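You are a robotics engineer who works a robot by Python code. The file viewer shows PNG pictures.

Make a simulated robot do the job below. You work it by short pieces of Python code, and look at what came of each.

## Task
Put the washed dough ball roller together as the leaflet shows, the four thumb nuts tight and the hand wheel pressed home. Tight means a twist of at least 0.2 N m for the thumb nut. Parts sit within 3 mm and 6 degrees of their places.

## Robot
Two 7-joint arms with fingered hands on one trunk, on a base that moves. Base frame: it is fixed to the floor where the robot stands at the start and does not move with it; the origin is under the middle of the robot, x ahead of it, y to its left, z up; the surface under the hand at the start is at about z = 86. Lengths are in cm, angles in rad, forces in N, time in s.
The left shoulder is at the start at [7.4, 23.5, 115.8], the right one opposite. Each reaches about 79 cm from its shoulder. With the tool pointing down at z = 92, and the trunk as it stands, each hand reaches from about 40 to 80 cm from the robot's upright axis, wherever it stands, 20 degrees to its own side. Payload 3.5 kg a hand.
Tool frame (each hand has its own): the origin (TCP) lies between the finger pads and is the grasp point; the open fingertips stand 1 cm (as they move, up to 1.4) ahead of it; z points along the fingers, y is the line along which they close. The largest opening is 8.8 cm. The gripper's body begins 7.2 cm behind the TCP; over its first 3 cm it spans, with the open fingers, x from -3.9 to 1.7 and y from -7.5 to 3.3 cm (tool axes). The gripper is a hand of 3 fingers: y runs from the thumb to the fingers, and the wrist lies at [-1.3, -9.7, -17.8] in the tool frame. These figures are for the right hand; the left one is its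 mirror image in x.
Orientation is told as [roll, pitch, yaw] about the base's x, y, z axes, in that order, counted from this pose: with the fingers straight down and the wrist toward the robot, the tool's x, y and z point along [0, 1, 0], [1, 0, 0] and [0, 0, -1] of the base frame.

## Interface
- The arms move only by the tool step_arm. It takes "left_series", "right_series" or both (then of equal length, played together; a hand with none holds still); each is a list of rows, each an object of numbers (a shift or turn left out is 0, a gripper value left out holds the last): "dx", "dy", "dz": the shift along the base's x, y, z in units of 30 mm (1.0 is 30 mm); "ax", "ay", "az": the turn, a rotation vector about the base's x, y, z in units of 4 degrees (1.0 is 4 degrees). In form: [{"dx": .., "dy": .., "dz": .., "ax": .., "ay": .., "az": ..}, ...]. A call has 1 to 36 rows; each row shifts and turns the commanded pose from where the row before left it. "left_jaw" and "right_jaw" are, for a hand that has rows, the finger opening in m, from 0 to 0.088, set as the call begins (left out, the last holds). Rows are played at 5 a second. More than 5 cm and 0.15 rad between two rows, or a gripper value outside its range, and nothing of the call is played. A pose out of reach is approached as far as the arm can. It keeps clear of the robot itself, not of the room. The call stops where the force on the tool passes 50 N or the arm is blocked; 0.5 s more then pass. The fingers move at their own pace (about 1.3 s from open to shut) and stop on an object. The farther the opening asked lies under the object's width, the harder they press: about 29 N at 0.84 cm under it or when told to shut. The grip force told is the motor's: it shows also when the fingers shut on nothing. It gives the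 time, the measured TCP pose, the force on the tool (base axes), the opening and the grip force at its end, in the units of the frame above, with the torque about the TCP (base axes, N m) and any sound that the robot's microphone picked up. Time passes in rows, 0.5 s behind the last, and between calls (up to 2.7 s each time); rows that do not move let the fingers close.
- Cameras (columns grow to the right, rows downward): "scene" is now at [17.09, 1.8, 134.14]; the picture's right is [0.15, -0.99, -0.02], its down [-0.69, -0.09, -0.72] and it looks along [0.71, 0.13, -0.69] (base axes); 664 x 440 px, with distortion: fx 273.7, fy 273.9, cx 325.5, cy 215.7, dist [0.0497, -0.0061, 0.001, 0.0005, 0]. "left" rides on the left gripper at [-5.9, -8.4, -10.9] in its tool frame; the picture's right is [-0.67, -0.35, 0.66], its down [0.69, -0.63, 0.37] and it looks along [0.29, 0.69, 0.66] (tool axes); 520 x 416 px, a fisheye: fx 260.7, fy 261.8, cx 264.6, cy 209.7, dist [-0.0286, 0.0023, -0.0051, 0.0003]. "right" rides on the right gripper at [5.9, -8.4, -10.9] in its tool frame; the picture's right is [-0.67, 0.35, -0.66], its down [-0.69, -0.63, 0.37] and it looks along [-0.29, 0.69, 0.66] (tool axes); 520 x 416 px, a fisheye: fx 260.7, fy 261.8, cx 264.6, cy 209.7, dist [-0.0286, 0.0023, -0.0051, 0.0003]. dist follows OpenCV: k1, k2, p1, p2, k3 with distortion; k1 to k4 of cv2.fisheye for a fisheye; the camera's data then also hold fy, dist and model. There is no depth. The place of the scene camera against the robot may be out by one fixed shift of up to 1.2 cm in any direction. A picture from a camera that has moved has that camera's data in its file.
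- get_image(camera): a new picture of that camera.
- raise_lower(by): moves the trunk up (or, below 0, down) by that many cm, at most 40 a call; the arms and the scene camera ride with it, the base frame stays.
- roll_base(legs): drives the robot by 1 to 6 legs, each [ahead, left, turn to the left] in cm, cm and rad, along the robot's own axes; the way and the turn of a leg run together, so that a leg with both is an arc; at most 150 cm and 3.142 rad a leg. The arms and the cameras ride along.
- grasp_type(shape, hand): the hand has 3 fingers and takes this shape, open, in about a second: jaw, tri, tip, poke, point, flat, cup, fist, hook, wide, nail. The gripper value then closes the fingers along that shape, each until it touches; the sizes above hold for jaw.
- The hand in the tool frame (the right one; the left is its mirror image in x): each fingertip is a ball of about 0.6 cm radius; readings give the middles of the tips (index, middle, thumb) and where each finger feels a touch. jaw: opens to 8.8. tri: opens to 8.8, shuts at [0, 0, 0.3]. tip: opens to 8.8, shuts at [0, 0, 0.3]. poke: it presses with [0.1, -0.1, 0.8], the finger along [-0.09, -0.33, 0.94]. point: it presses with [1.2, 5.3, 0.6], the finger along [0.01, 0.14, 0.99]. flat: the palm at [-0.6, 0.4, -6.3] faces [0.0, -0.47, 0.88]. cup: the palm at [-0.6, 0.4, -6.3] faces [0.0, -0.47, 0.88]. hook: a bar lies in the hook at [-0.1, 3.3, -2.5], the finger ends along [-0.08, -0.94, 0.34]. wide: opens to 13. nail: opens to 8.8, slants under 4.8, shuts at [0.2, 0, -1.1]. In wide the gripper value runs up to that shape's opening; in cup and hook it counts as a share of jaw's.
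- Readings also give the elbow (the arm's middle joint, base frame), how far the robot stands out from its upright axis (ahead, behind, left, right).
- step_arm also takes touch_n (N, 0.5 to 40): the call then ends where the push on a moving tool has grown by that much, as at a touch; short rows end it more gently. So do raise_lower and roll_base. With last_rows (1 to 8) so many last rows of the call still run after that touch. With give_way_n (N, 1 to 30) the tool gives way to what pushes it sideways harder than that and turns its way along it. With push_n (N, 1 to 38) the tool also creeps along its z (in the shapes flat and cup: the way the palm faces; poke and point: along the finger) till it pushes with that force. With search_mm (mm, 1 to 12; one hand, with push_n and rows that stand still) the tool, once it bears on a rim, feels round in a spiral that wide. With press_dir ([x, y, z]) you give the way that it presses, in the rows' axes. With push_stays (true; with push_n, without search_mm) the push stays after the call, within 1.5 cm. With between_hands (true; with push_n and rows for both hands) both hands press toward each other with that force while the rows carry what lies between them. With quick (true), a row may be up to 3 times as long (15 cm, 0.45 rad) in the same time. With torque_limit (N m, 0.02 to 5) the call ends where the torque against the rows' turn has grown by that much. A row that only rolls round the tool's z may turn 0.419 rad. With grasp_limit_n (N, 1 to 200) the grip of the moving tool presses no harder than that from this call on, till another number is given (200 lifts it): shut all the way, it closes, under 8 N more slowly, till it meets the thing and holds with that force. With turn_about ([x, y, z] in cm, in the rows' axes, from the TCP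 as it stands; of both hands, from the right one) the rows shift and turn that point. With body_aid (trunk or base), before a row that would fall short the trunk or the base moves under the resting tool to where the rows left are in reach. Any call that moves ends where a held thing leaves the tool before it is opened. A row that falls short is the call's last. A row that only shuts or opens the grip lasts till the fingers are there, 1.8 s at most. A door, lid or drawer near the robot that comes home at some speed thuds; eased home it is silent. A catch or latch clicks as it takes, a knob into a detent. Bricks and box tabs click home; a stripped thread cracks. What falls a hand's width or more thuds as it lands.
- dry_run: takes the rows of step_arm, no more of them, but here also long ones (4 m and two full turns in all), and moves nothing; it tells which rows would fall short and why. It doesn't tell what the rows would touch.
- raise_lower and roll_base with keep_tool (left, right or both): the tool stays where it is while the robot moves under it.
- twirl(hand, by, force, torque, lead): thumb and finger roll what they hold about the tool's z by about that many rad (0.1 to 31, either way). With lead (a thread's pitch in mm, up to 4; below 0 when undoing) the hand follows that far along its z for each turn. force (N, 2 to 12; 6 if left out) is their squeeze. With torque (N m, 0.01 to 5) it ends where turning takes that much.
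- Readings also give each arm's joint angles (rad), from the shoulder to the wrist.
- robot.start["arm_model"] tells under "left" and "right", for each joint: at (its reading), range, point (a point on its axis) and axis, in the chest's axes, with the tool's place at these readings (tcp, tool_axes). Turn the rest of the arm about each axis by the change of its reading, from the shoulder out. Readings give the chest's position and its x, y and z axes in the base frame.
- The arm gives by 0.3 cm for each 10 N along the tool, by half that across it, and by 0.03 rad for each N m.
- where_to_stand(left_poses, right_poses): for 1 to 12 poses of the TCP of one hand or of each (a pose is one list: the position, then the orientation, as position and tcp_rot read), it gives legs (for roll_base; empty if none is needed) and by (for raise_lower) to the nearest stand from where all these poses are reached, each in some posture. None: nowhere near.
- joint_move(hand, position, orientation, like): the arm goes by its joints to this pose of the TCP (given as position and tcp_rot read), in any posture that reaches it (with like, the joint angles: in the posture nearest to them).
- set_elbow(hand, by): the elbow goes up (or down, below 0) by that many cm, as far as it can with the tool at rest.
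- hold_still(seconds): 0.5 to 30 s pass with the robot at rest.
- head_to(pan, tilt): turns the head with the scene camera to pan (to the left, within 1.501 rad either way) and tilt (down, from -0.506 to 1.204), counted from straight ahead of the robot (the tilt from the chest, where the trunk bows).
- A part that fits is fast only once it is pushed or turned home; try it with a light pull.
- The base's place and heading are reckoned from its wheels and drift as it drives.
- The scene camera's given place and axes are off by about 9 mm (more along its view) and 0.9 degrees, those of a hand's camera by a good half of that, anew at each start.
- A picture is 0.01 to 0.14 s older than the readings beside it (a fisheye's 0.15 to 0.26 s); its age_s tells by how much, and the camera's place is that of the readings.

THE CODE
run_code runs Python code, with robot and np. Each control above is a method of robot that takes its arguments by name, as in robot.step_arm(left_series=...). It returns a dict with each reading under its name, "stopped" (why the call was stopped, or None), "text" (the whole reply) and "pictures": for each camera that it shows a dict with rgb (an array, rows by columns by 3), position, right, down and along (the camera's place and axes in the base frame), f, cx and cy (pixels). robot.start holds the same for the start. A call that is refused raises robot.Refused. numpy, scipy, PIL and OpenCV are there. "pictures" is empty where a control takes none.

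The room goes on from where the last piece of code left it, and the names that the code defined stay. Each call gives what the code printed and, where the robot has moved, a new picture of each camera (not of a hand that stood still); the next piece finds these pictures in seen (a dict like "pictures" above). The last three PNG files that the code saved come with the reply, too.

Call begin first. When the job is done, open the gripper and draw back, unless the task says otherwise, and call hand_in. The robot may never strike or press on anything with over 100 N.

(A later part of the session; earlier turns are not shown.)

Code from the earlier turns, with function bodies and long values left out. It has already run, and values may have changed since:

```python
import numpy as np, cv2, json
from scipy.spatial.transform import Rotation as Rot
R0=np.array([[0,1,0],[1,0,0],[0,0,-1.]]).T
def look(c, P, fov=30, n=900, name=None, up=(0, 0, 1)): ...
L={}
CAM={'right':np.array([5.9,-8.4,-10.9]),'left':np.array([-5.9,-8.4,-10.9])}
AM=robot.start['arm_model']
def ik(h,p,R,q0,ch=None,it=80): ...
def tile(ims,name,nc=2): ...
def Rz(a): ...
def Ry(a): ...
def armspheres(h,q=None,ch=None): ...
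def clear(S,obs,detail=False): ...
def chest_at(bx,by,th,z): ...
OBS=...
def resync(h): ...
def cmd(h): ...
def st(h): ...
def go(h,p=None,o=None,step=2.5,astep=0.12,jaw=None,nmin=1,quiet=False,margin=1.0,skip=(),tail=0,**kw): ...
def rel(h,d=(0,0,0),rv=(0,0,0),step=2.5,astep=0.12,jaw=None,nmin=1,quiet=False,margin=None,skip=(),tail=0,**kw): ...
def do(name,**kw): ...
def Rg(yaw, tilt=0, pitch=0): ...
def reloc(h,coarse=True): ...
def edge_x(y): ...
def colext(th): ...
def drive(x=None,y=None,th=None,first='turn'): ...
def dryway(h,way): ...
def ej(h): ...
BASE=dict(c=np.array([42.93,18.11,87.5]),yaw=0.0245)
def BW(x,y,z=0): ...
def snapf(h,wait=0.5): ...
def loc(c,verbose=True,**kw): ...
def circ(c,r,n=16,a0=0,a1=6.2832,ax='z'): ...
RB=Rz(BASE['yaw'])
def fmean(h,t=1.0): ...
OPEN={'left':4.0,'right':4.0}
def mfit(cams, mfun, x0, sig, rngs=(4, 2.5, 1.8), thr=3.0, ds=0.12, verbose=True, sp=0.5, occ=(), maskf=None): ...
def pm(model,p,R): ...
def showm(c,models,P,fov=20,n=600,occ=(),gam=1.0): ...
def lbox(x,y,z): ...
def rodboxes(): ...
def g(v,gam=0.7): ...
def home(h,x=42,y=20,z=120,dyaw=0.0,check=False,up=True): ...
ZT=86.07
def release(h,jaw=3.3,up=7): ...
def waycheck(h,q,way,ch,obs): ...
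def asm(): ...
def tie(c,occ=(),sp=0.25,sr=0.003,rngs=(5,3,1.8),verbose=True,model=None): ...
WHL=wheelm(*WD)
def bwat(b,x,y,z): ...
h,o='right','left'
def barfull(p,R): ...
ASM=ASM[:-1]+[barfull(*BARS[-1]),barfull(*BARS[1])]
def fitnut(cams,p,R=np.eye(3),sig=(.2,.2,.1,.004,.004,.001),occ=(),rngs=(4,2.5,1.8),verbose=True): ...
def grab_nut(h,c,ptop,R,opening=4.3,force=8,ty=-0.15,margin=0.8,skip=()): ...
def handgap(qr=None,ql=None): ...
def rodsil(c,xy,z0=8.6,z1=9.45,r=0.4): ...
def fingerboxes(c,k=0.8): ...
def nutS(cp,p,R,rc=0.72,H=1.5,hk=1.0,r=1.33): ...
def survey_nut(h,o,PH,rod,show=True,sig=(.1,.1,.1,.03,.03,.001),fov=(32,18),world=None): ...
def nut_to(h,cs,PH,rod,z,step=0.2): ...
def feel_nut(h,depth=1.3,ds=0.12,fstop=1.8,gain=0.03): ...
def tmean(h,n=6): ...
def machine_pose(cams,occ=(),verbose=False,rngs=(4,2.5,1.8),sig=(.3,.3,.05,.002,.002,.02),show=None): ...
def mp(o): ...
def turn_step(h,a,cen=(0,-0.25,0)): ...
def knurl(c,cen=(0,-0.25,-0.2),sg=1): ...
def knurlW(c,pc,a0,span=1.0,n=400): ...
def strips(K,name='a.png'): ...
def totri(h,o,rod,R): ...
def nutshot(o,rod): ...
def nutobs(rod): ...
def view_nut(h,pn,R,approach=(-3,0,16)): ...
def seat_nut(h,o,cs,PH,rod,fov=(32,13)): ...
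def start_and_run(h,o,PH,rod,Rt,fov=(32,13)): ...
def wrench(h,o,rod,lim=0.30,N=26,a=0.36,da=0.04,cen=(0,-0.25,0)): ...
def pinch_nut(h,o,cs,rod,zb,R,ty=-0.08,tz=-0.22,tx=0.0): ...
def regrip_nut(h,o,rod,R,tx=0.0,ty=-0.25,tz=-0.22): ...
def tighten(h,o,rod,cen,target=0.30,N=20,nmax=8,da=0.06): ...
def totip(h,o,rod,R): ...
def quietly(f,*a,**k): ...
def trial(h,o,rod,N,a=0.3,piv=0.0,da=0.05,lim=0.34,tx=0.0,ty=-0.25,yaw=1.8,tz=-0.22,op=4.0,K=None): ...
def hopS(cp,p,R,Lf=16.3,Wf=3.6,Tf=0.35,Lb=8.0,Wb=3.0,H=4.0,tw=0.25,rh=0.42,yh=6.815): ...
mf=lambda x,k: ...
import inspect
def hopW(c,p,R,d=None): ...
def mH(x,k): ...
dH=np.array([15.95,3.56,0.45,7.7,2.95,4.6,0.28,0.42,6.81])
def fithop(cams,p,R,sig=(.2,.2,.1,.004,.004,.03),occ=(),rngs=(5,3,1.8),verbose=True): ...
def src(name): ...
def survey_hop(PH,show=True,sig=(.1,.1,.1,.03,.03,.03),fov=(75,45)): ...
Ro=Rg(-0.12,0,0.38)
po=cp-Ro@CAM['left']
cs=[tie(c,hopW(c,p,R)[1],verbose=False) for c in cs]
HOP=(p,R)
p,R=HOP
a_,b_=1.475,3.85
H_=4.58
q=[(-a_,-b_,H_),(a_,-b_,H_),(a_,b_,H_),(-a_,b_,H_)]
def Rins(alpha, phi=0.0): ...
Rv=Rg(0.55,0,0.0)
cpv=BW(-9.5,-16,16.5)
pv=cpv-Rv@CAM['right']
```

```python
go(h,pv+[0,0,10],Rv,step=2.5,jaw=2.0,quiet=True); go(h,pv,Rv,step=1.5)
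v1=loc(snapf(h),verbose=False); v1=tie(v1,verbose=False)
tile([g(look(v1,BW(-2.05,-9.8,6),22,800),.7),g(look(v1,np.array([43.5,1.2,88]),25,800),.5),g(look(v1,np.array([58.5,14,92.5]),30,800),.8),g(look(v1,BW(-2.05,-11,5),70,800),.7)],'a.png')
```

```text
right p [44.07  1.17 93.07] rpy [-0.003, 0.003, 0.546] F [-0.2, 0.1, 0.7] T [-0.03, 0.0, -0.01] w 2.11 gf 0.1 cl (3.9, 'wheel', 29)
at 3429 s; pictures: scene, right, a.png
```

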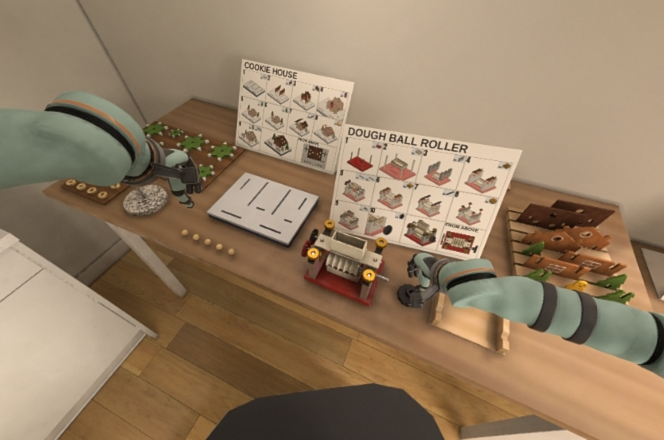

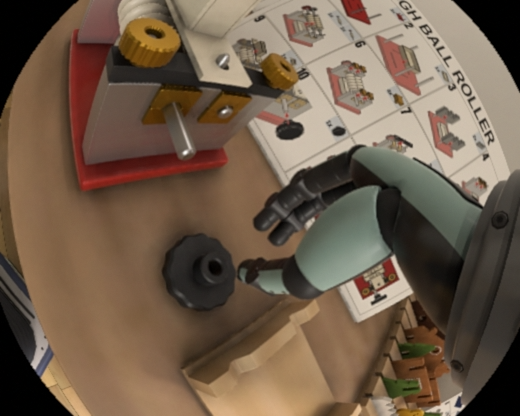

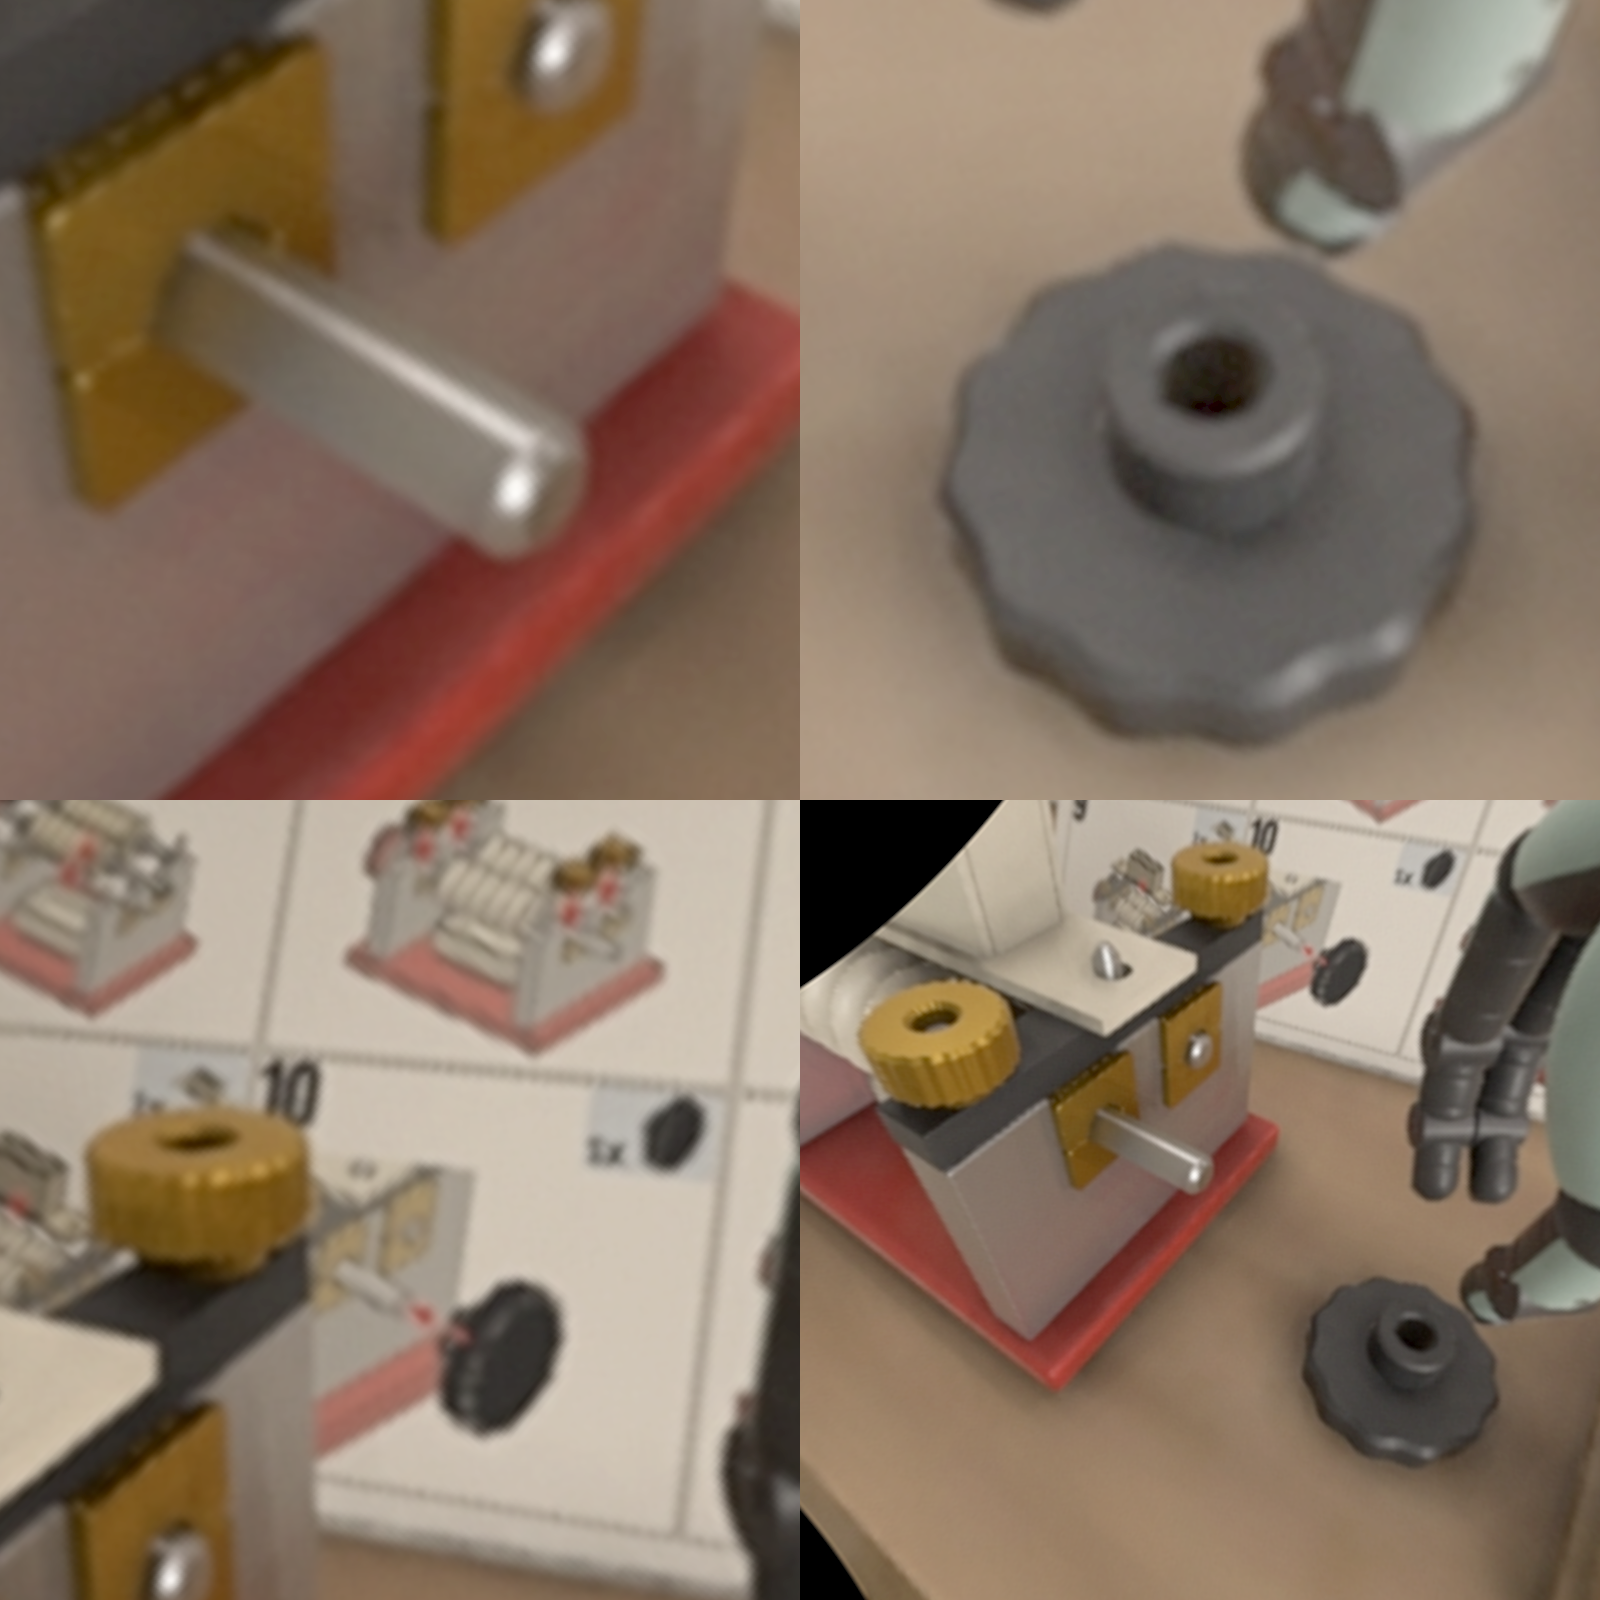

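```python
print(type(WHL),len(WHL[0]),[ (np.round(np.array(l).min(0),2).tolist(),np.round(np.array(l).max(0),2).tolist(),len(l)) for l in WHL[0]],WHL[1])
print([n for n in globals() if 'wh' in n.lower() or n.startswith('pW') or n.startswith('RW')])
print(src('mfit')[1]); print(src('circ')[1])
```

```text
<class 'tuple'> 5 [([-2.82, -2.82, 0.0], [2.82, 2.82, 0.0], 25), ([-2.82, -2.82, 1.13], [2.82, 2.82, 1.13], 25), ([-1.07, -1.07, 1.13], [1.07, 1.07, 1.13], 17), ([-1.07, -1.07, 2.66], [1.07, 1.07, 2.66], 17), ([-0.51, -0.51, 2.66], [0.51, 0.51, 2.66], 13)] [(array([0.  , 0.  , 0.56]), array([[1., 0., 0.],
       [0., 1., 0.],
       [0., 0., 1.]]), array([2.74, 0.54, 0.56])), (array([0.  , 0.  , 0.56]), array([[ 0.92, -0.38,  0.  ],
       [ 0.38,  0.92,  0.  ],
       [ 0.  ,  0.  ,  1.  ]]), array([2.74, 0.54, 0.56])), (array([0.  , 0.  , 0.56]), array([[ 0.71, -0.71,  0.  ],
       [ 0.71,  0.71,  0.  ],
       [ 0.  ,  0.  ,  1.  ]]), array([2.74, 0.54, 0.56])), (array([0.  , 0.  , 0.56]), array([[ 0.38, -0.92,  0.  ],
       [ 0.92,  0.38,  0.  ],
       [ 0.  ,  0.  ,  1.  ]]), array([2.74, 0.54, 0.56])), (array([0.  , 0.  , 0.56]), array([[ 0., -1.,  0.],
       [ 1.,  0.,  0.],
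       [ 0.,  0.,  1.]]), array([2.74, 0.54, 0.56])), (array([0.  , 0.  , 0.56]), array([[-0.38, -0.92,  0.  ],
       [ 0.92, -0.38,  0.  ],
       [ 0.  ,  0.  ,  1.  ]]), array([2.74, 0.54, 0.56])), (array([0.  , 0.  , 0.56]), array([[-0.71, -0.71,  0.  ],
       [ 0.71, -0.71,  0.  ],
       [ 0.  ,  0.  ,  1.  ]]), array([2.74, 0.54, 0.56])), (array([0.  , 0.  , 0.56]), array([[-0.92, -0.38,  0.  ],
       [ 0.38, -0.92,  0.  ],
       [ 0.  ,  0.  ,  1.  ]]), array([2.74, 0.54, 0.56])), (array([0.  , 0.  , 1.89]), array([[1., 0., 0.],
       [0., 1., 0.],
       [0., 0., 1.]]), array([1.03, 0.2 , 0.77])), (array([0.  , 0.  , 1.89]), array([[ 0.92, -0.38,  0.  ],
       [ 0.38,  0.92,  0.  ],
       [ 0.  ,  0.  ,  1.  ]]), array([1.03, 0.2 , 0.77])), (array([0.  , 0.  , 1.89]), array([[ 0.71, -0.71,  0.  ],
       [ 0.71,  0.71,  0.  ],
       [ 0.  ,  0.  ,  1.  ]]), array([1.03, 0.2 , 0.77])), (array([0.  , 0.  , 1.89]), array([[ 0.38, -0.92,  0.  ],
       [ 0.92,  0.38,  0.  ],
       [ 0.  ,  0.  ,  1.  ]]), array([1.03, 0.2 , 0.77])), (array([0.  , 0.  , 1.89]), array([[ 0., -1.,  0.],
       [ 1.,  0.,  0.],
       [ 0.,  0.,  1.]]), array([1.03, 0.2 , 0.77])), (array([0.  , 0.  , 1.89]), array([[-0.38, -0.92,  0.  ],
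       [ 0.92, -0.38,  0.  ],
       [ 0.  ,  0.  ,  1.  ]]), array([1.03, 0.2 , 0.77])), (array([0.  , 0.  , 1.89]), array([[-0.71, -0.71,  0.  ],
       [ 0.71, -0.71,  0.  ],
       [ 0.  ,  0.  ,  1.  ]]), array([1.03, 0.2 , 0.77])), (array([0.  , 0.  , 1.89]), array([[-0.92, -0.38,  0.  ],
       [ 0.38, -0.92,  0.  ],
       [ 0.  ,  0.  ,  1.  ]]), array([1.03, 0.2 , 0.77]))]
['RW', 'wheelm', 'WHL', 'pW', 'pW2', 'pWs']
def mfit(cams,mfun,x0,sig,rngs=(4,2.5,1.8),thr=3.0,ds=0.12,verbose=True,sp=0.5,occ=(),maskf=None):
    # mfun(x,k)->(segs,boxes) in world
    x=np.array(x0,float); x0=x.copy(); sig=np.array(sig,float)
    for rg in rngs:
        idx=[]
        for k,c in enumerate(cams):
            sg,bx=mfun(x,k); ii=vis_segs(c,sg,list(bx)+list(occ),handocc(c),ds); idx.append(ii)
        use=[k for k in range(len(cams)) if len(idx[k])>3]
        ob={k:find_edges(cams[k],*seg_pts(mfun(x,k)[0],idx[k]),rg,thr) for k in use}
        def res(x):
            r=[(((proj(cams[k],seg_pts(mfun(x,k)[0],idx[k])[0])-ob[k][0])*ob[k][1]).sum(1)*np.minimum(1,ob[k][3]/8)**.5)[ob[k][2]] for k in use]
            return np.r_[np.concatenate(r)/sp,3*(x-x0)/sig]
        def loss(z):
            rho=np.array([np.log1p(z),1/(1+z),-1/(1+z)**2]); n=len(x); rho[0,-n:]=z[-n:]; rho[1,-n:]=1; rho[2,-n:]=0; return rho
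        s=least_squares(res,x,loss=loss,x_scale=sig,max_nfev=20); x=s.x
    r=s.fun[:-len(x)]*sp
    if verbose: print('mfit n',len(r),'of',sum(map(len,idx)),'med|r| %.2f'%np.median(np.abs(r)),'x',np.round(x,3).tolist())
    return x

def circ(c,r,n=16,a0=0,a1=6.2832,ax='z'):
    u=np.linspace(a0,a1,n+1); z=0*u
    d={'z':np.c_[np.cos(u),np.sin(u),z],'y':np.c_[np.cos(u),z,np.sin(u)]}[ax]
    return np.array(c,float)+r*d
at 3429 s; pictures: none, as the robot has not moved
```

```python
dW=np.array([2.80,0.06,1.13,2.66,1.07,0.46,0.12])
def cylb(r,z0,z1,n=6): return [(np.array([0,0,(z0+z1)/2]),Rz(np.pi*k/n),np.array([r*np.cos(np.pi/2/n),r*np.sin(np.pi/2/n),(z1-z0)/2])) for k in range(n)]
def whS(cp,p,R,d=None,cp0=None):
    Rm,A,T,H,rh,rb,e=dW if d is None else d
    o_=R.T@(np.array(cp)-p); az=np.arctan2(o_[1],o_[0]); D=np.hypot(o_[0],o_[1]); sg=[]
    def arc(r,z,a0,a1,n,A=0):
        u=np.linspace(a0,a1,n+1); rr=r+A*np.cos(12*u); return np.c_[rr*np.cos(u),rr*np.sin(u),np.full(n+1,z)]
    t=np.arccos(min(Rm/max(D,Rm+.01),1))
    for z,s in ((e*.6,-1),(T-e*.6,1)):
        near=(o_[2]-z)*s>0
        sg.append(arc(Rm,z,az+t,az+2*np.pi-t,48,A) if near else arc(Rm,z,az-t,az+t,48,A))
    t=np.arccos(min(rh/max(D,rh+.01),1))
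    for s in(-1,1): sg.append(np.array([[rh*np.cos(az+s*t),rh*np.sin(az+s*t),z] for z in (T+.1,H-.1)]))
    sg.append(arc(rh-.03,H-.04,az+t,az+2*np.pi-t,12) if o_[2]>H else arc(rh-.03,H-.04,az-t,az+t,12))
    if o_[2]>H+0.6*D: sg.append(circ((0,0,H-0.15),rb,12))
    return sg,cylb(Rm-.2,e,T-e)+cylb(rh-.1,T-e,H-.2,4)
def whW(c,p,R,d=None): return pm(whS(c['position'],p,R,d),p,R)
def fitwh(cams,p,R,sig=(.2,.2,.2,.03,.03,.1),occ=(),rngs=(5,3,1.8),verbose=True,thr=3.0):
    pc=p+R@[0,0,0.57]
    def P(x):
        Q=R@Rot.from_rotvec(x[3:]).as_matrix(); return pc+x[:3]-Q@[0,0,0.57],Q
    x=mfit(cams,lambda x,k: whW(cams[k],*P(x)),np.zeros(6),sig,rngs=rngs,occ=list(occ),verbose=verbose,thr=thr); return P(x)
best=None
for ph in (0,0.13,0.26,0.39):
    pw,Rw=fitwh([v1],np.array([43.5,1.2,ZT]),Rz(ph),sig=(.2,.2,.02,.003,.003,.15)); print(pw,np.arctan2(Rw[1,0],Rw[0,0]))
def shS(c,x0,z0,y1,r=0.42,y0=-8.0):
    o_=RB.T@(np.array(c['position'])-BASE['c'])-[x0,0,z0]; az=np.arctan2(o_[2],o_[0]); t=np.arccos(r/np.hypot(o_[0],o_[2]))
    sg=[np.array([[x0+r*np.cos(az+s*t),y,z0+r*np.sin(az+s*t)] for y in (y0,y1+.2)]) for s in(-1,1)]
    sg.append(circ((x0,y1+.08,z0),r-.06,10,az+t,az+2*np.pi-t,'y') if o_[1]<y1 else circ((x0,y1+.08,z0),r-.06,10,az-t,az+t,'y'))
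    return pm((sg,[]),BASE['c'],RB)
tile([showm(v1,[whW(v1,pw,Rw)],pw+[0,0,1],25,800,gam=.6),showm(v1,[shS(v1,-2.05,6.0,-11.0),asm()],BW(-2.05,-9.8,6),25,800,gam=.7)],'a.png')
```

```text
mfit n 186 of 207 med|r| 0.25 x [-0.179, -0.101, 0.005, 0.0, -0.0, 0.146]
[43.32  1.1  86.08] 0.1460390215632792
mfit n 185 of 207 med|r| 0.25 x [-0.18, -0.101, 0.005, 0.0, -0.0, 0.02]
[43.32  1.1  86.08] 0.15033351280824023
mfit n 185 of 207 med|r| 0.24 x [-0.18, -0.101, 0.005, 0.0, -0.0, -0.106]
[43.32  1.1  86.08] 0.15446055632529632
mfit n 186 of 207 med|r| 0.26 x [-0.179, -0.1, 0.005, -0.0, -0.0, 0.275]
[43.32  1.1  86.08] 0.6652855138822359
at 3429 s; pictures: a.png
```

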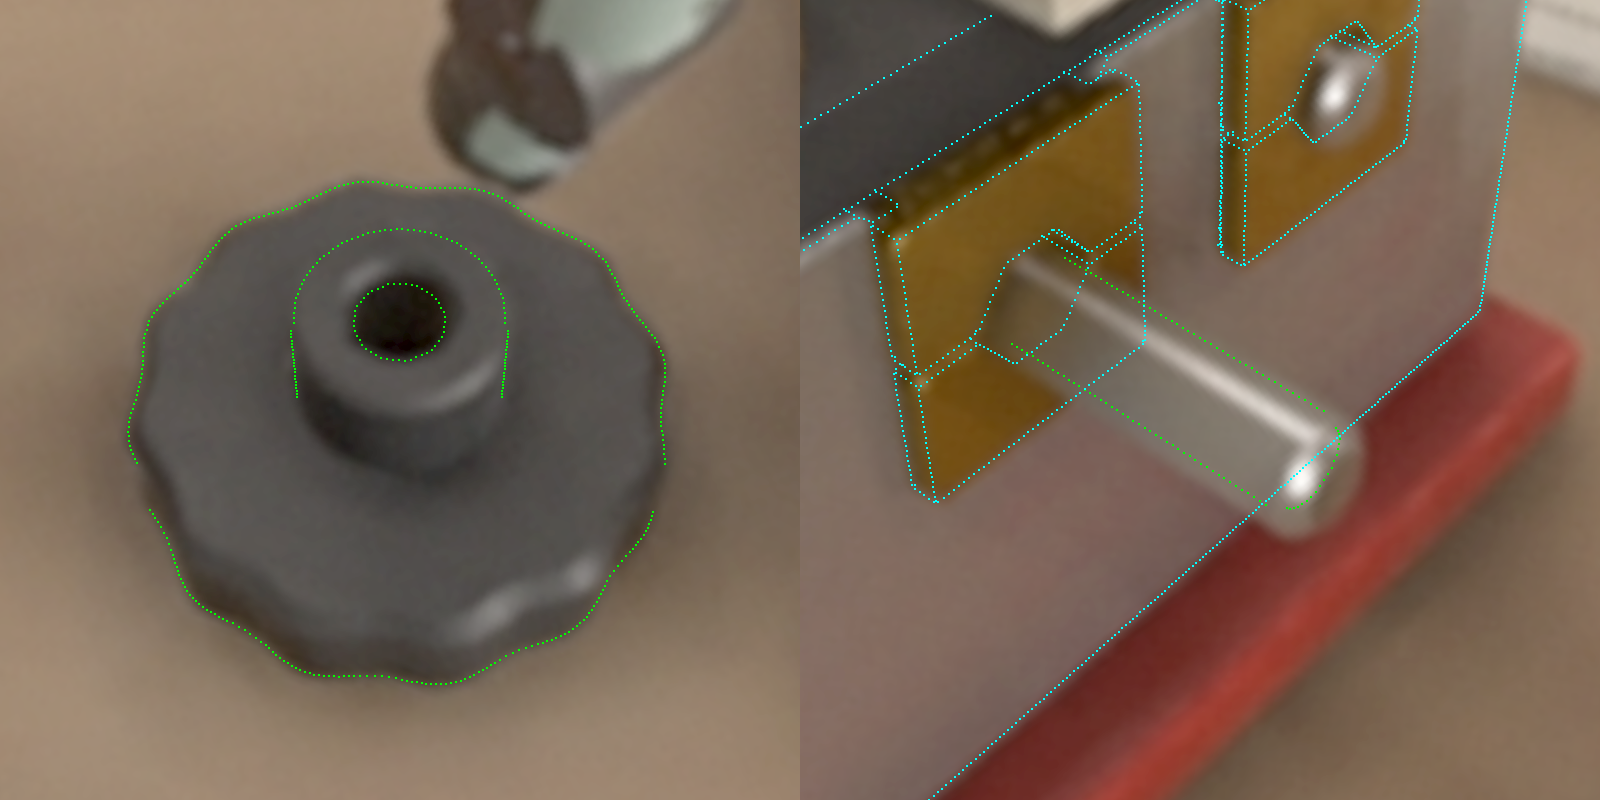

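```python
pw,Rw=fitwh([v1],np.array([43.32,1.1,ZT]),Rz(0.15),sig=(.2,.2,.02,.003,.003,.15)); OBS['wheel']=(pw+[0,0,1.35],np.eye(3),np.array([2.9,2.9,1.35]))
qR0=np.array([0.935,1.089,-0.723,2.182,1.515,-1.888,1.733]); qL0=np.array(L['left_joint angles'])
Rx_=lambda a:Rot.from_rotvec([a,0,0]).as_matrix()
ob2={k:v for k,v in OBS.items() if k not in('shaft','wheel')}; ob3={k:v for k,v in OBS.items() if k not in('wheel',)}
def evalstand(b,z,al=0.3,ph=0.0,psi=-0.3,yh=0.0,beta=0.35,pH_=(40,-6,107),verbose=True):
    ch=chest_at(*b,z); pH_=np.array(pH_,float)
    RLh=Rz(yh)@Rx_(-(np.pi/2-beta))@R0; ax=-RLh[:,2]   # axis from disc to hub
    RRh=Rz(yh)@Rx_(np.pi/2+beta-al)@R0
    OPEN['left']=3.8; OPEN['right']=7.0
    wl=[(bwat(b,45,20,z-15.7),Rg(b[2])),(pw+[0,0,14],Rg(psi)),(pw+[0,0,2.3],Rg(psi)),(pw+[0,0,16],Rg(psi)),(pH_+ax*1.7,RLh)]
    a=waycheck('left',qL0,wl,ch,ob3)
    Ri=Rins(al,ph)
    wr=[(bwat(b,45,-20,z-15.7),Rg(b[2])),(pH_-ax*8,RRh),(pH_,RRh),(BW(-2,-18,14),Ri),(BW(-2,-18,6),Ri),(BW(-2,-12,6),Ri)]
    a2=waycheck('right',qR0,wr,ch,ob2)
    if verbose: print(b,z,'gap %.1f'%(edge_x(b[1])-b[0]-colext(b[2])),'\n   L',a[:4],a[4][2],a[4][4],'\n   R',a2[:4],a2[4][2],a2[4][-1])
    return a,a2
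for z in (125,):
    for b in [(2,-5,0.0),(2,-12,0.0),(0,-12,0.2),(5,-8,0.0),(-3,-8,0.0)]:
        for psi in (-0.2,-0.7): evalstand(b,z,psi=psi)
```

```text
mfit n 184 of 207 med|r| 0.23 x [-0.002, -0.002, 0.006, 0.0, -0.0, 0.001]
(2, -5, 0.0) 125 gap 13.1 
   L (np.float64(0.0), 0.18, 0.69, (2.6, 'shaft', 22)) [ 1.13  0.71 -1.56  1.98  0.82 -1.44  2.01] [ 0.62  0.93 -0.93  2.32  0.39 -0.69  2.36] 
   R (np.float64(0.001), 0.24, 0.23, (2.3, 'post1', 22)) [ 0.11  0.48 -0.51  2.14  1.13 -0.41  1.19] [ 0.17  0.12 -0.67  1.72  0.72 -0.52  1.1 ]
(2, -5, 0.0) 125 gap 13.1 
   L (np.float64(0.0), 0.19, 0.74, (1.2, 'nutNR', 21)) [ 1.03  0.82 -1.44  1.94  0.82 -0.99  1.22] [ 0.5   0.83 -0.79  2.32  0.56 -0.74  2.13] 
   R (np.float64(0.001), 0.24, 0.23, (2.3, 'post1', 22)) [ 0.11  0.48 -0.51  2.14  1.13 -0.41  1.19] [ 0.17  0.12 -0.67  1.72  0.72 -0.52  1.1 ]
(2, -12, 0.0) 125 gap 13.3 
   L (np.float64(0.0), 0.15, 0.42, (2.6, 'shaft', 22)) [ 1.03  0.93 -1.51  2.07  0.74 -1.31  1.87] [ 0.49  1.17 -0.82  2.34  0.44 -0.42  2.25] 
   R (np.float64(0.001), 0.22, 0.2, (2.3, 'post1', 22)) [ 0.11  0.2  -0.56  2.07  0.92 -0.53  1.23] [ 0.2  -0.09 -0.69  1.55  0.56 -0.5   1.1 ]
(2, -12, 0.0) 125 gap 13.3 
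   L (np.float64(0.0), 0.17, 0.46, (1.2, 'nutNR', 21)) [ 0.95  1.02 -1.4   2.    0.84 -0.84  1.05] [ 0.39  1.09 -0.68  2.34  0.67 -0.48  1.98] 
   R (np.float64(0.001), 0.22, 0.2, (2.3, 'post1', 22)) [ 0.11  0.2  -0.56  2.07  0.92 -0.53  1.23] [ 0.2  -0.09 -0.69  1.55  0.56 -0.5   1.1 ]
(0, -12, 0.2) 125 gap 13.7 
   L (np.float64(0.0), 0.3, 0.41, (2.6, 'shaft', 22)) [ 1.12  0.68 -1.48  1.81  0.83 -1.19  1.61] [ 0.74  0.91 -0.94  2.11  0.92 -0.41  1.74] 
   R (np.float64(0.001), 0.19, 0.14, (2.3, 'post1', 22)) [ 0.01  0.28 -0.42  2.16  0.81 -0.49  1.34] [ 0.14 -0.02 -0.55  1.66  0.47 -0.51  1.21]
(0, -12, 0.2) 125 gap 13.7 
   L (np.float64(0.0), 0.3, 0.47, (1.2, 'nutNR', 21)) [ 1.08  0.74 -1.41  1.73  1.07 -0.8   0.74] [ 0.68  0.87 -0.86  2.1   1.02 -0.48  1.64] 
   R (np.float64(0.001), 0.19, 0.14, (2.3, 'post1', 22)) [ 0.01  0.28 -0.42  2.16  0.81 -0.49  1.34] [ 0.14 -0.02 -0.55  1.66  0.47 -0.51  1.21]
(5, -8, 0.0) 125 gap 10.2 
   L (np.float64(0.0), 0.06, 0.64, (2.6, 'shaft', 22)) [ 1.07  0.81 -1.58  2.12  0.76 -1.48  2.06] [ 0.53  1.06 -0.91  2.44  0.3  -0.64  2.43] 
   R (np.float64(0.001), 0.18, 0.04, (2.3, 'post1', 22)) [-0.02  0.28 -0.5   2.2   1.06 -0.57  1.13] [ 0.05 -0.02 -0.67  1.74  0.65 -0.57  1.01]
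(5, -8, 0.0) 125 gap 10.2 
   L (np.float64(0.0), 0.08, 0.67, (1.2, 'nutNR', 21)) [ 0.97  0.93 -1.44  2.08  0.75 -1.    1.26] [ 0.4   0.97 -0.76  2.43  0.5  -0.68  2.17] 
   R (np.float64(0.001), 0.18, 0.04, (2.3, 'post1', 22)) [-0.02  0.28 -0.5   2.2   1.06 -0.57  1.13] [ 0.05 -0.02 -0.67  1.74  0.65 -0.57  1.01]
(-3, -8, 0.0) 125 gap 18.2 
   L (np.float64(0.0), 0.31, 0.5, (2.6, 'shaft', 22)) [ 1.11  0.77 -1.49  1.84  0.83 -1.26  1.79] [ 0.64  0.97 -0.86  2.17  0.6  -0.5   2.11] 
   R (np.float64(0.001), 0.29, 0.28, (2.3, 'post1', 22)) [ 0.26  0.38 -0.53  1.96  1.13 -0.41  1.18] [ 0.36  0.05 -0.66  1.49  0.76 -0.46  1.07]
(-3, -8, 0.0) 125 gap 18.2 
   L (np.float64(0.0), 0.31, 0.55, (1.2, 'nutNR', 21)) [ 1.04  0.85 -1.39  1.78  0.96 -0.84  0.96] [ 0.55  0.9  -0.74  2.16  0.76 -0.57  1.91] 
   R (np.float64(0.001), 0.29, 0.28, (2.3, 'post1', 22)) [ 0.26  0.38 -0.53  1.96  1.13 -0.41  1.18] [ 0.36  0.05 -0.66  1.49  0.76 -0.46  1.07]
at 3429 s; pictures: none, as the robot has not moved
```

```python
OPEN['right']=2.0; OPEN['left']=2.0
home(h,x=45,z=119); home(o,x=45,z=119)
drive(-3,-8,0.0,first='move')
print(L['chest position']); do('raise_lower',by=float(125-L['chest position'][2])); print(L['chest position'])
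do('head_to',pan=0.15,tilt=0.8)
resync() if len(inspect.signature(resync).parameters)==0 else (resync('left'),resync('right'))
reloc('scene'); reloc('right'); reloc('left'); st('right'); st('left'); print(L['base']); ej('right'); ej('left')
```

```text
right p [ 49.16   9.67 118.98] rpy [0.001, 0.003, 0.546] F [1.1, 0.3, 1.1] T [0.01, -0.02, 0.04] w 2.12 gf 0.1 cl (18.5, 'gusL', 29)
   q [1.0, 1.112, -0.73, 2.178, 1.585, -1.911, 1.754] elbow [ 43.75 -24.33 129.85]
left p [ 28.31  43.39 119.07] rpy [-0.0, -0.001, 0.548] F [0.2, -0.1, -1.0] T [0.0, 0.02, 0.03] w 1.93 gf 0.0 cl (28.5, 'nutNL', 30)
   q [1.461, 1.292, -1.314, 2.194, 1.518, -1.492, 1.777] elbow [ -4.95  54.69 139.6 ]
base [-2.72 -7.73  0.01] gap 18.0 None
[ -5.35  -7.61 132.57]
[ -4.38  -7.68 125.09]
reloc scene n 255 rms 0.09 [-0.08  0.   -0.  ] [-0.05  0.06 -0.37]
W [-0.4065, 0.7026, -0.0431] base [-2.81 -7.67  0.01]
reloc right n 144 rms 0.10 [-0.13  0.02 -0.04] [-0.03  0.06  0.04]
W [-0.549, 0.6994, -0.0423] base [-2.95 -7.68  0.01]
reloc left n 217 rms 0.16 [ 0.19 -0.01 -0.13] [ 0.02  0.   -0.  ]
W [-0.3567, 0.6864, -0.0424] base [-2.75 -7.69  0.01]
right p [ 42.   -27.47 111.46] rpy [0.003, -0.002, 0.005] F [-0.1, -0.13, -0.2] T [-0.01, 0.0, -0.01] w 2.12 gf 0.1 cl (20.5, 'rack1', 29)
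left p [ 41.7   12.3  111.48] rpy [0.003, -0.002, 0.008] F [0.11, -0.05, -0.06] T [0.01, -0.01, -0.02] w 1.93 gf 0.1 cl (10.8, 'hopbox', 29)
[-2.75 -7.69  0.01]
   q [1.21, 1.258, -0.965, 2.236, 1.562, -1.714, 1.789] elbow [ 19.91 -54.83 127.35]
   q [1.389, 1.299, -1.183, 2.238, 1.538, -1.588, 1.806] elbow [ 19.41  39.56 130.63]
at 3441 s; pictures: scene, right, left
```

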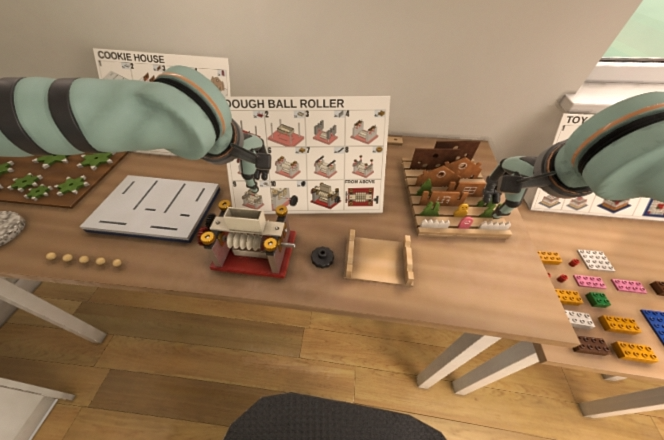

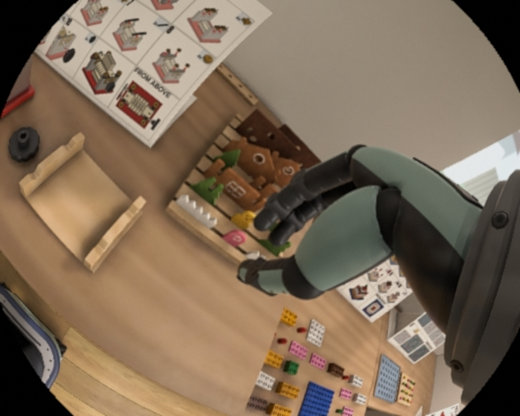

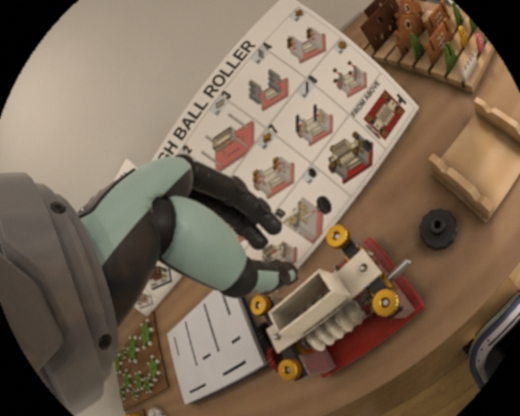

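```python
OPEN[h]=6.0; Ri=Rins(0.3)
way=[(BW(-2,-30,19),Rins(0.7)),(BW(-2,-18,14),Ri),(BW(-2,-16,6.3),Ri)]
a=dryway(h,way); print(handgap(a[-1],None),handgap(a[-2],None))
```

```text
10 ['every row is in reach']
   [ 41.67 -11.93 106.4 ] (16.9, 'post1', 29) err 0.0 q [ 0.74  0.92 -0.79  2.16  0.99 -0.96  1.87]
   [ 41.37   0.07 101.4 ] (10.1, 'shaft', 29) err 0.0 q [ 0.53  0.46 -0.82  1.87  0.55 -0.56  1.8 ]
   [41.32  2.07 93.7 ] (2.6, 'post1', 22) err 0.0 q [ 0.48  0.35 -0.89  1.62  0.42 -0.32  1.69]
(19.1, np.int64(29), np.int64(29)) (14.5, np.int64(29), np.int64(29))
at 3441 s; pictures: scene
```

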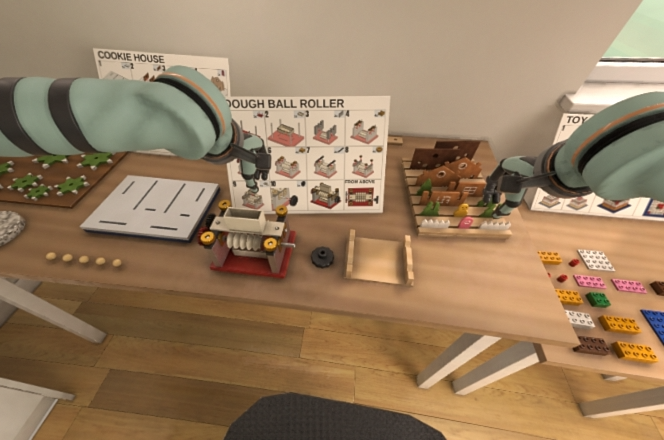

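```python
go(h,*way[0],step=2.5,jaw=6.0,quiet=True); go(h,*way[1],step=2.5,quiet=True); go(h,*way[2],step=1.0,touch_n=5); ej(h)
cands=[]
for cpl,yaw,pit in [((-22,-3,13),-0.4,0.4),((-20,-4,15),-0.3,0.3),((-24,-6,12),-0.2,0.45),((-18,-4,17),-0.3,0.2),((-25,-4,12),-0.4,0.45)]:
    Ro=Rg(yaw,0,pit); cp=BW(*cpl); po=cp-Ro@CAM['left']
    a2=waycheck(o,L['left_joint angles'],[cmd(o),(po+[0,3,10],Ro),(po,Ro)],None,OBS); print(cpl,po,a2[:4],a2[4][-1],handgap(None,a2[4][-1]))
```

```text
right p [41.24  2.21 93.71] rpy [1.268, 0.006, 0.022] F [0.3, -0.8, 0.7] T [0.01, 0.0, -0.01] w 5.92 gf 0.1 cl (2.9, 'post1', 22)
   q [0.469, 0.347, -0.873, 1.639, 0.438, -0.344, 1.67] elbow [ 14.73 -38.22  99.02]
(-22, -3, 13) [34.34 15.34 93.63] (np.float64(0.001), 0.03, 0.78, (1.5, 'nutNR', 27)) [-0.12  0.97 -0.36  2.31  0.5  -0.78  0.77] (11.6, np.int64(30), np.int64(29))
(-20, -4, 15) [35.52 15.93 94.47] (np.float64(0.001), 0.03, 0.85, (1.0, 'mrollers', 29)) [ 0.23  1.26 -0.73  2.35  0.39 -0.95  1.38] (12.3, np.int64(30), np.int64(29))
(-24, -6, 12) [32.32 14.86 93.24] (np.float64(0.162), 0.03, 1.0, (3.0, 'nutNR', 27)) [-0.36  0.26 -0.1   2.39  0.54 -1.    0.24] (11.8, np.int64(30), np.int64(29))
(-18, -4, 17) [36.71 16.23 95.39] (np.float64(0.0), 0.07, 0.82, (0.1, 'mrollers', 29)) [ 0.71  1.42 -1.18  2.33  0.49 -0.94  1.58] (12.7, np.int64(30), np.int64(29))
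(-25, -4, 12) [31.67 14.14 93.24] (np.float64(0.09), 0.03, 0.79, (3.2, 'fR', 29)) [-0.32  0.61 -0.17  2.37  0.66 -0.83  0.3 ] (11.0, np.int64(30), np.int64(29))
at 3448 s; pictures: scene, right
```

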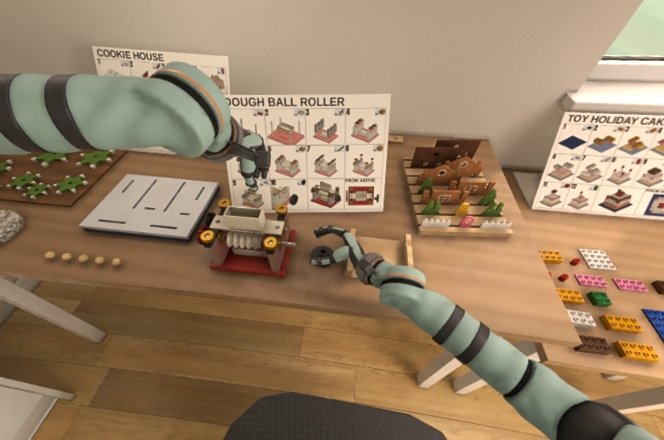

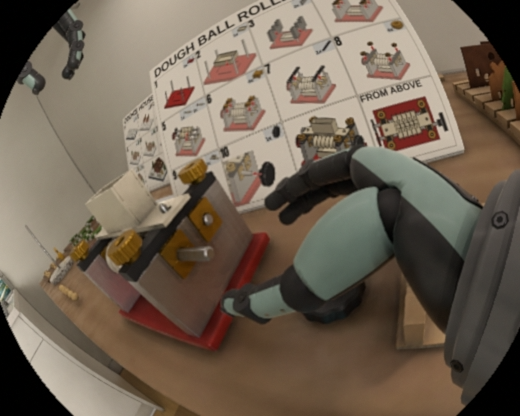

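```python
v2=tie(loc(snapf(h),verbose=False),verbose=False)
rng=np.random.default_rng(0); T=BW(-2.05,-11.5,6); res=[]
alongL=np.array([0.29,0.69,0.66]); qRi=ik(h,BW(-2,-11.8,6),Ri,np.array(L['right_joint angles']),None,20)[0]
rgL=np.array(AM['left']['range']); OPEN[o]=2.0
for k in range(2500):
    el=rng.uniform(0.15,1.6); dy=rng.uniform(-1,7); D=rng.uniform(13,22)
    cp=T+[-D*np.cos(el),dy,D*np.sin(el)]
    ytp=(rng.uniform(-1.0,0.6),rng.uniform(-1.5,0.3),rng.uniform(-0.6,0.6)); Ro=Rg(*ytp); po=cp-Ro@CAM['left']
    u=(T-cp)/np.linalg.norm(T-cp); ang=np.degrees(np.arccos(u@(Ro@alongL)))
    ut=Ro.T@(T-cp); tipd=np.degrees(np.arccos(ut@(-CAM['left'])/np.linalg.norm(ut)/np.linalg.norm(CAM['left'])))
    if ang>42 or tipd<22 or ut[0]>0.1*np.linalg.norm(ut): continue
    q,e=ik(o,po,Ro,np.array([0.64,0.97,-0.86,2.17,0.6,-0.7,2.0]),None,20)
    lim=np.minimum(q-rgL[:,0],rgL[:,1]-q).min()
    if e>0.005 or lim<0.15: continue
    cl=clear(armspheres(o,q),OBS); hg=handgap(qRi,q)[0]
    if cl[0]>2.5 and hg>4: res.append((el,D,dy,ang,ytp,po,q,cl,hg))
print(len(res))
for r_ in sorted(res,key=lambda r:r[0])[:6]+sorted(res,key=lambda r:-r[0])[:6]: print(np.round(r_[:4],2),np.round(r_[4],2),r_[5],r_[6],r_[7],r_[8])
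```

```text
37
[ 0.16 19.09  4.77 39.32] [ 0.05 -0.26  0.1 ] [31.62 14.92 85.26] [ 0.27  1.17 -1.01  2.22  0.24 -1.02  1.93] (3.5, 'mrollers', 23) 9.3
[ 0.17 19.55 -0.37 40.64] [ 0.5  -0.29  0.58] [31.21 16.25 90.68] [-0.03  0.77 -0.9   2.29 -0.3  -1.78  2.38] (5.9, 'mrollers', 29) 10.6
[ 0.18 20.34  5.59 28.74] [ 0.04 -0.46  0.55] [33.87 15.78 90.08] [-0.15  0.97 -0.64  2.21 -0.48 -0.81  2.15] (2.9, 'mrollers', 29) 9.4
[ 0.19 20.76  1.13 28.4 ] [ 0.13 -1.02  0.06] [30.49  3.15 86.93] [-0.05  0.81 -0.75  2.06 -0.08 -0.34  2.  ] (3.0, 'fR', 23) 4.6
[ 0.2  20.96  6.46 20.39] [ 0.44 -1.23 -0.09] [31.1   8.01 88.13] [-0.25  0.74 -0.52  2.01 -0.17 -0.1   2.07] (3.0, 'fR', 27) 6.1
[ 0.21 19.76  5.7  34.75] [ 0.51 -1.22 -0.56] [28.35  3.45 87.37] [ 0.14  1.   -0.97  1.94  0.27  0.09  1.86] (3.5, 'fR', 23) 6.1
[ 1.54 21.53  4.02 38.68] [-0.98  0.28 -0.42] [ 49.96  13.16 103.67] [ 1.64  0.99 -1.66  1.63  1.8  -1.2   0.35] (5.2, 'nutFR', 29) 10.9
[ 1.54 21.17  0.58 33.37] [-0.74  0.05 -0.29] [ 48.46   8.61 102.01] [ 1.6   0.97 -1.65  1.62  1.88 -1.05  0.52] (4.3, 'nutFR', 29) 7.4
[ 1.35 21.29 -0.41 19.2 ] [-0.84  0.17 -0.51] [ 43.87  10.12 101.76] [ 1.64  0.95 -1.67  1.75  1.87 -1.34  0.68] (3.3, 'nutFR', 29) 6.3
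[ 1.26 16.35  3.18 41.81] [-0.69  0.23  0.12] [ 48.71   9.76 100.77] [ 1.35  1.16 -1.51  1.94  0.98 -0.77  0.93] (2.7, 'nutFR', 30) 7.5
[ 1.21 21.8   3.53 37.84] [-0.33  0.28 -0.1 ] [ 43.19  16.16 104.17] [ 1.36  1.27 -1.39  2.13  1.35 -1.42  1.33] (3.1, 'hopbox', 29) 12.5
[ 1.14 21.2   1.94 31.89] [ 0.32  0.04 -0.47] [32.72 15.4  99.4 ] [ 1.19  1.28 -1.3   2.21  1.77 -1.67  2.04] (3.2, 'hopbox', 23) 10.2
at 3449 s; pictures: scene
```

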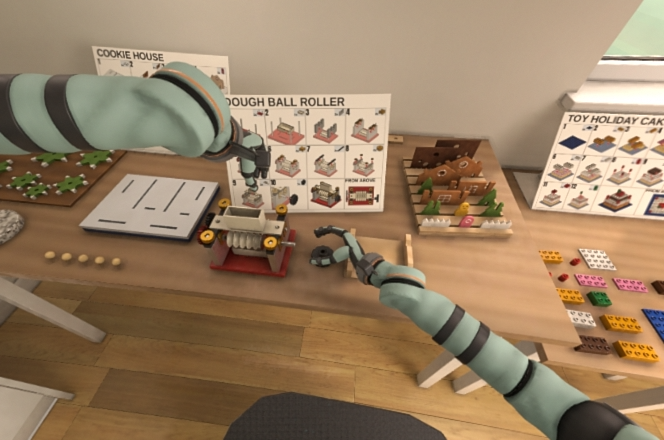

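```python
RoA=Rg(-0.75,0.08,-0.3); cpA=T+[-1.0,0.8,21.8]; poA=cpA-RoA@CAM['left']; print(poA)
go(o,poA+[-2,0,6],RoA,step=2.5,quiet=True); go(o,poA,RoA,step=1.5,margin=2); print(handgap()); ej(o)
v3=tie(loc(snapf(o),verbose=False),verbose=True)
vs=[v1,v2,v3]
x=mfit(vs,lambda x,k:shS(vs[k],*x),[-2.05,5.93,-11.15,0.49],[.15,.15,.3,.05],rngs=(4,2.5,1.8),occ=asm()[1]); SH=x
tile([showm(c,[shS(c,*x)],BW(-2.05,-9.8,6),22,700,gam=.7) for c in vs],'a.png')
```

```text
[ 48.39   9.15 102.82]
left p [ 48.41   9.06 102.81] rpy [0.078, 0.298, -0.727] F [-0.1, -0.6, 0.3] T [0.02, -0.01, 0.0] w 1.93 gf 0.1 cl (5.0, 'nutFR', 29)
(9.6, np.int64(29), np.int64(29))
   q [1.293, 0.944, -1.169, 1.648, 1.766, -1.442, 0.628] elbow [ 25.87  33.24 124.15]
mfit n 454 of 678 med|r| 0.50 x [-0.126, 0.057, 0.014, -0.001, -0.0, -0.002]
mfit n 172 of 180 med|r| 0.34 x [-2.159, 5.921, -11.184, 0.423]
at 3453 s; pictures: scene, left, a.png
```

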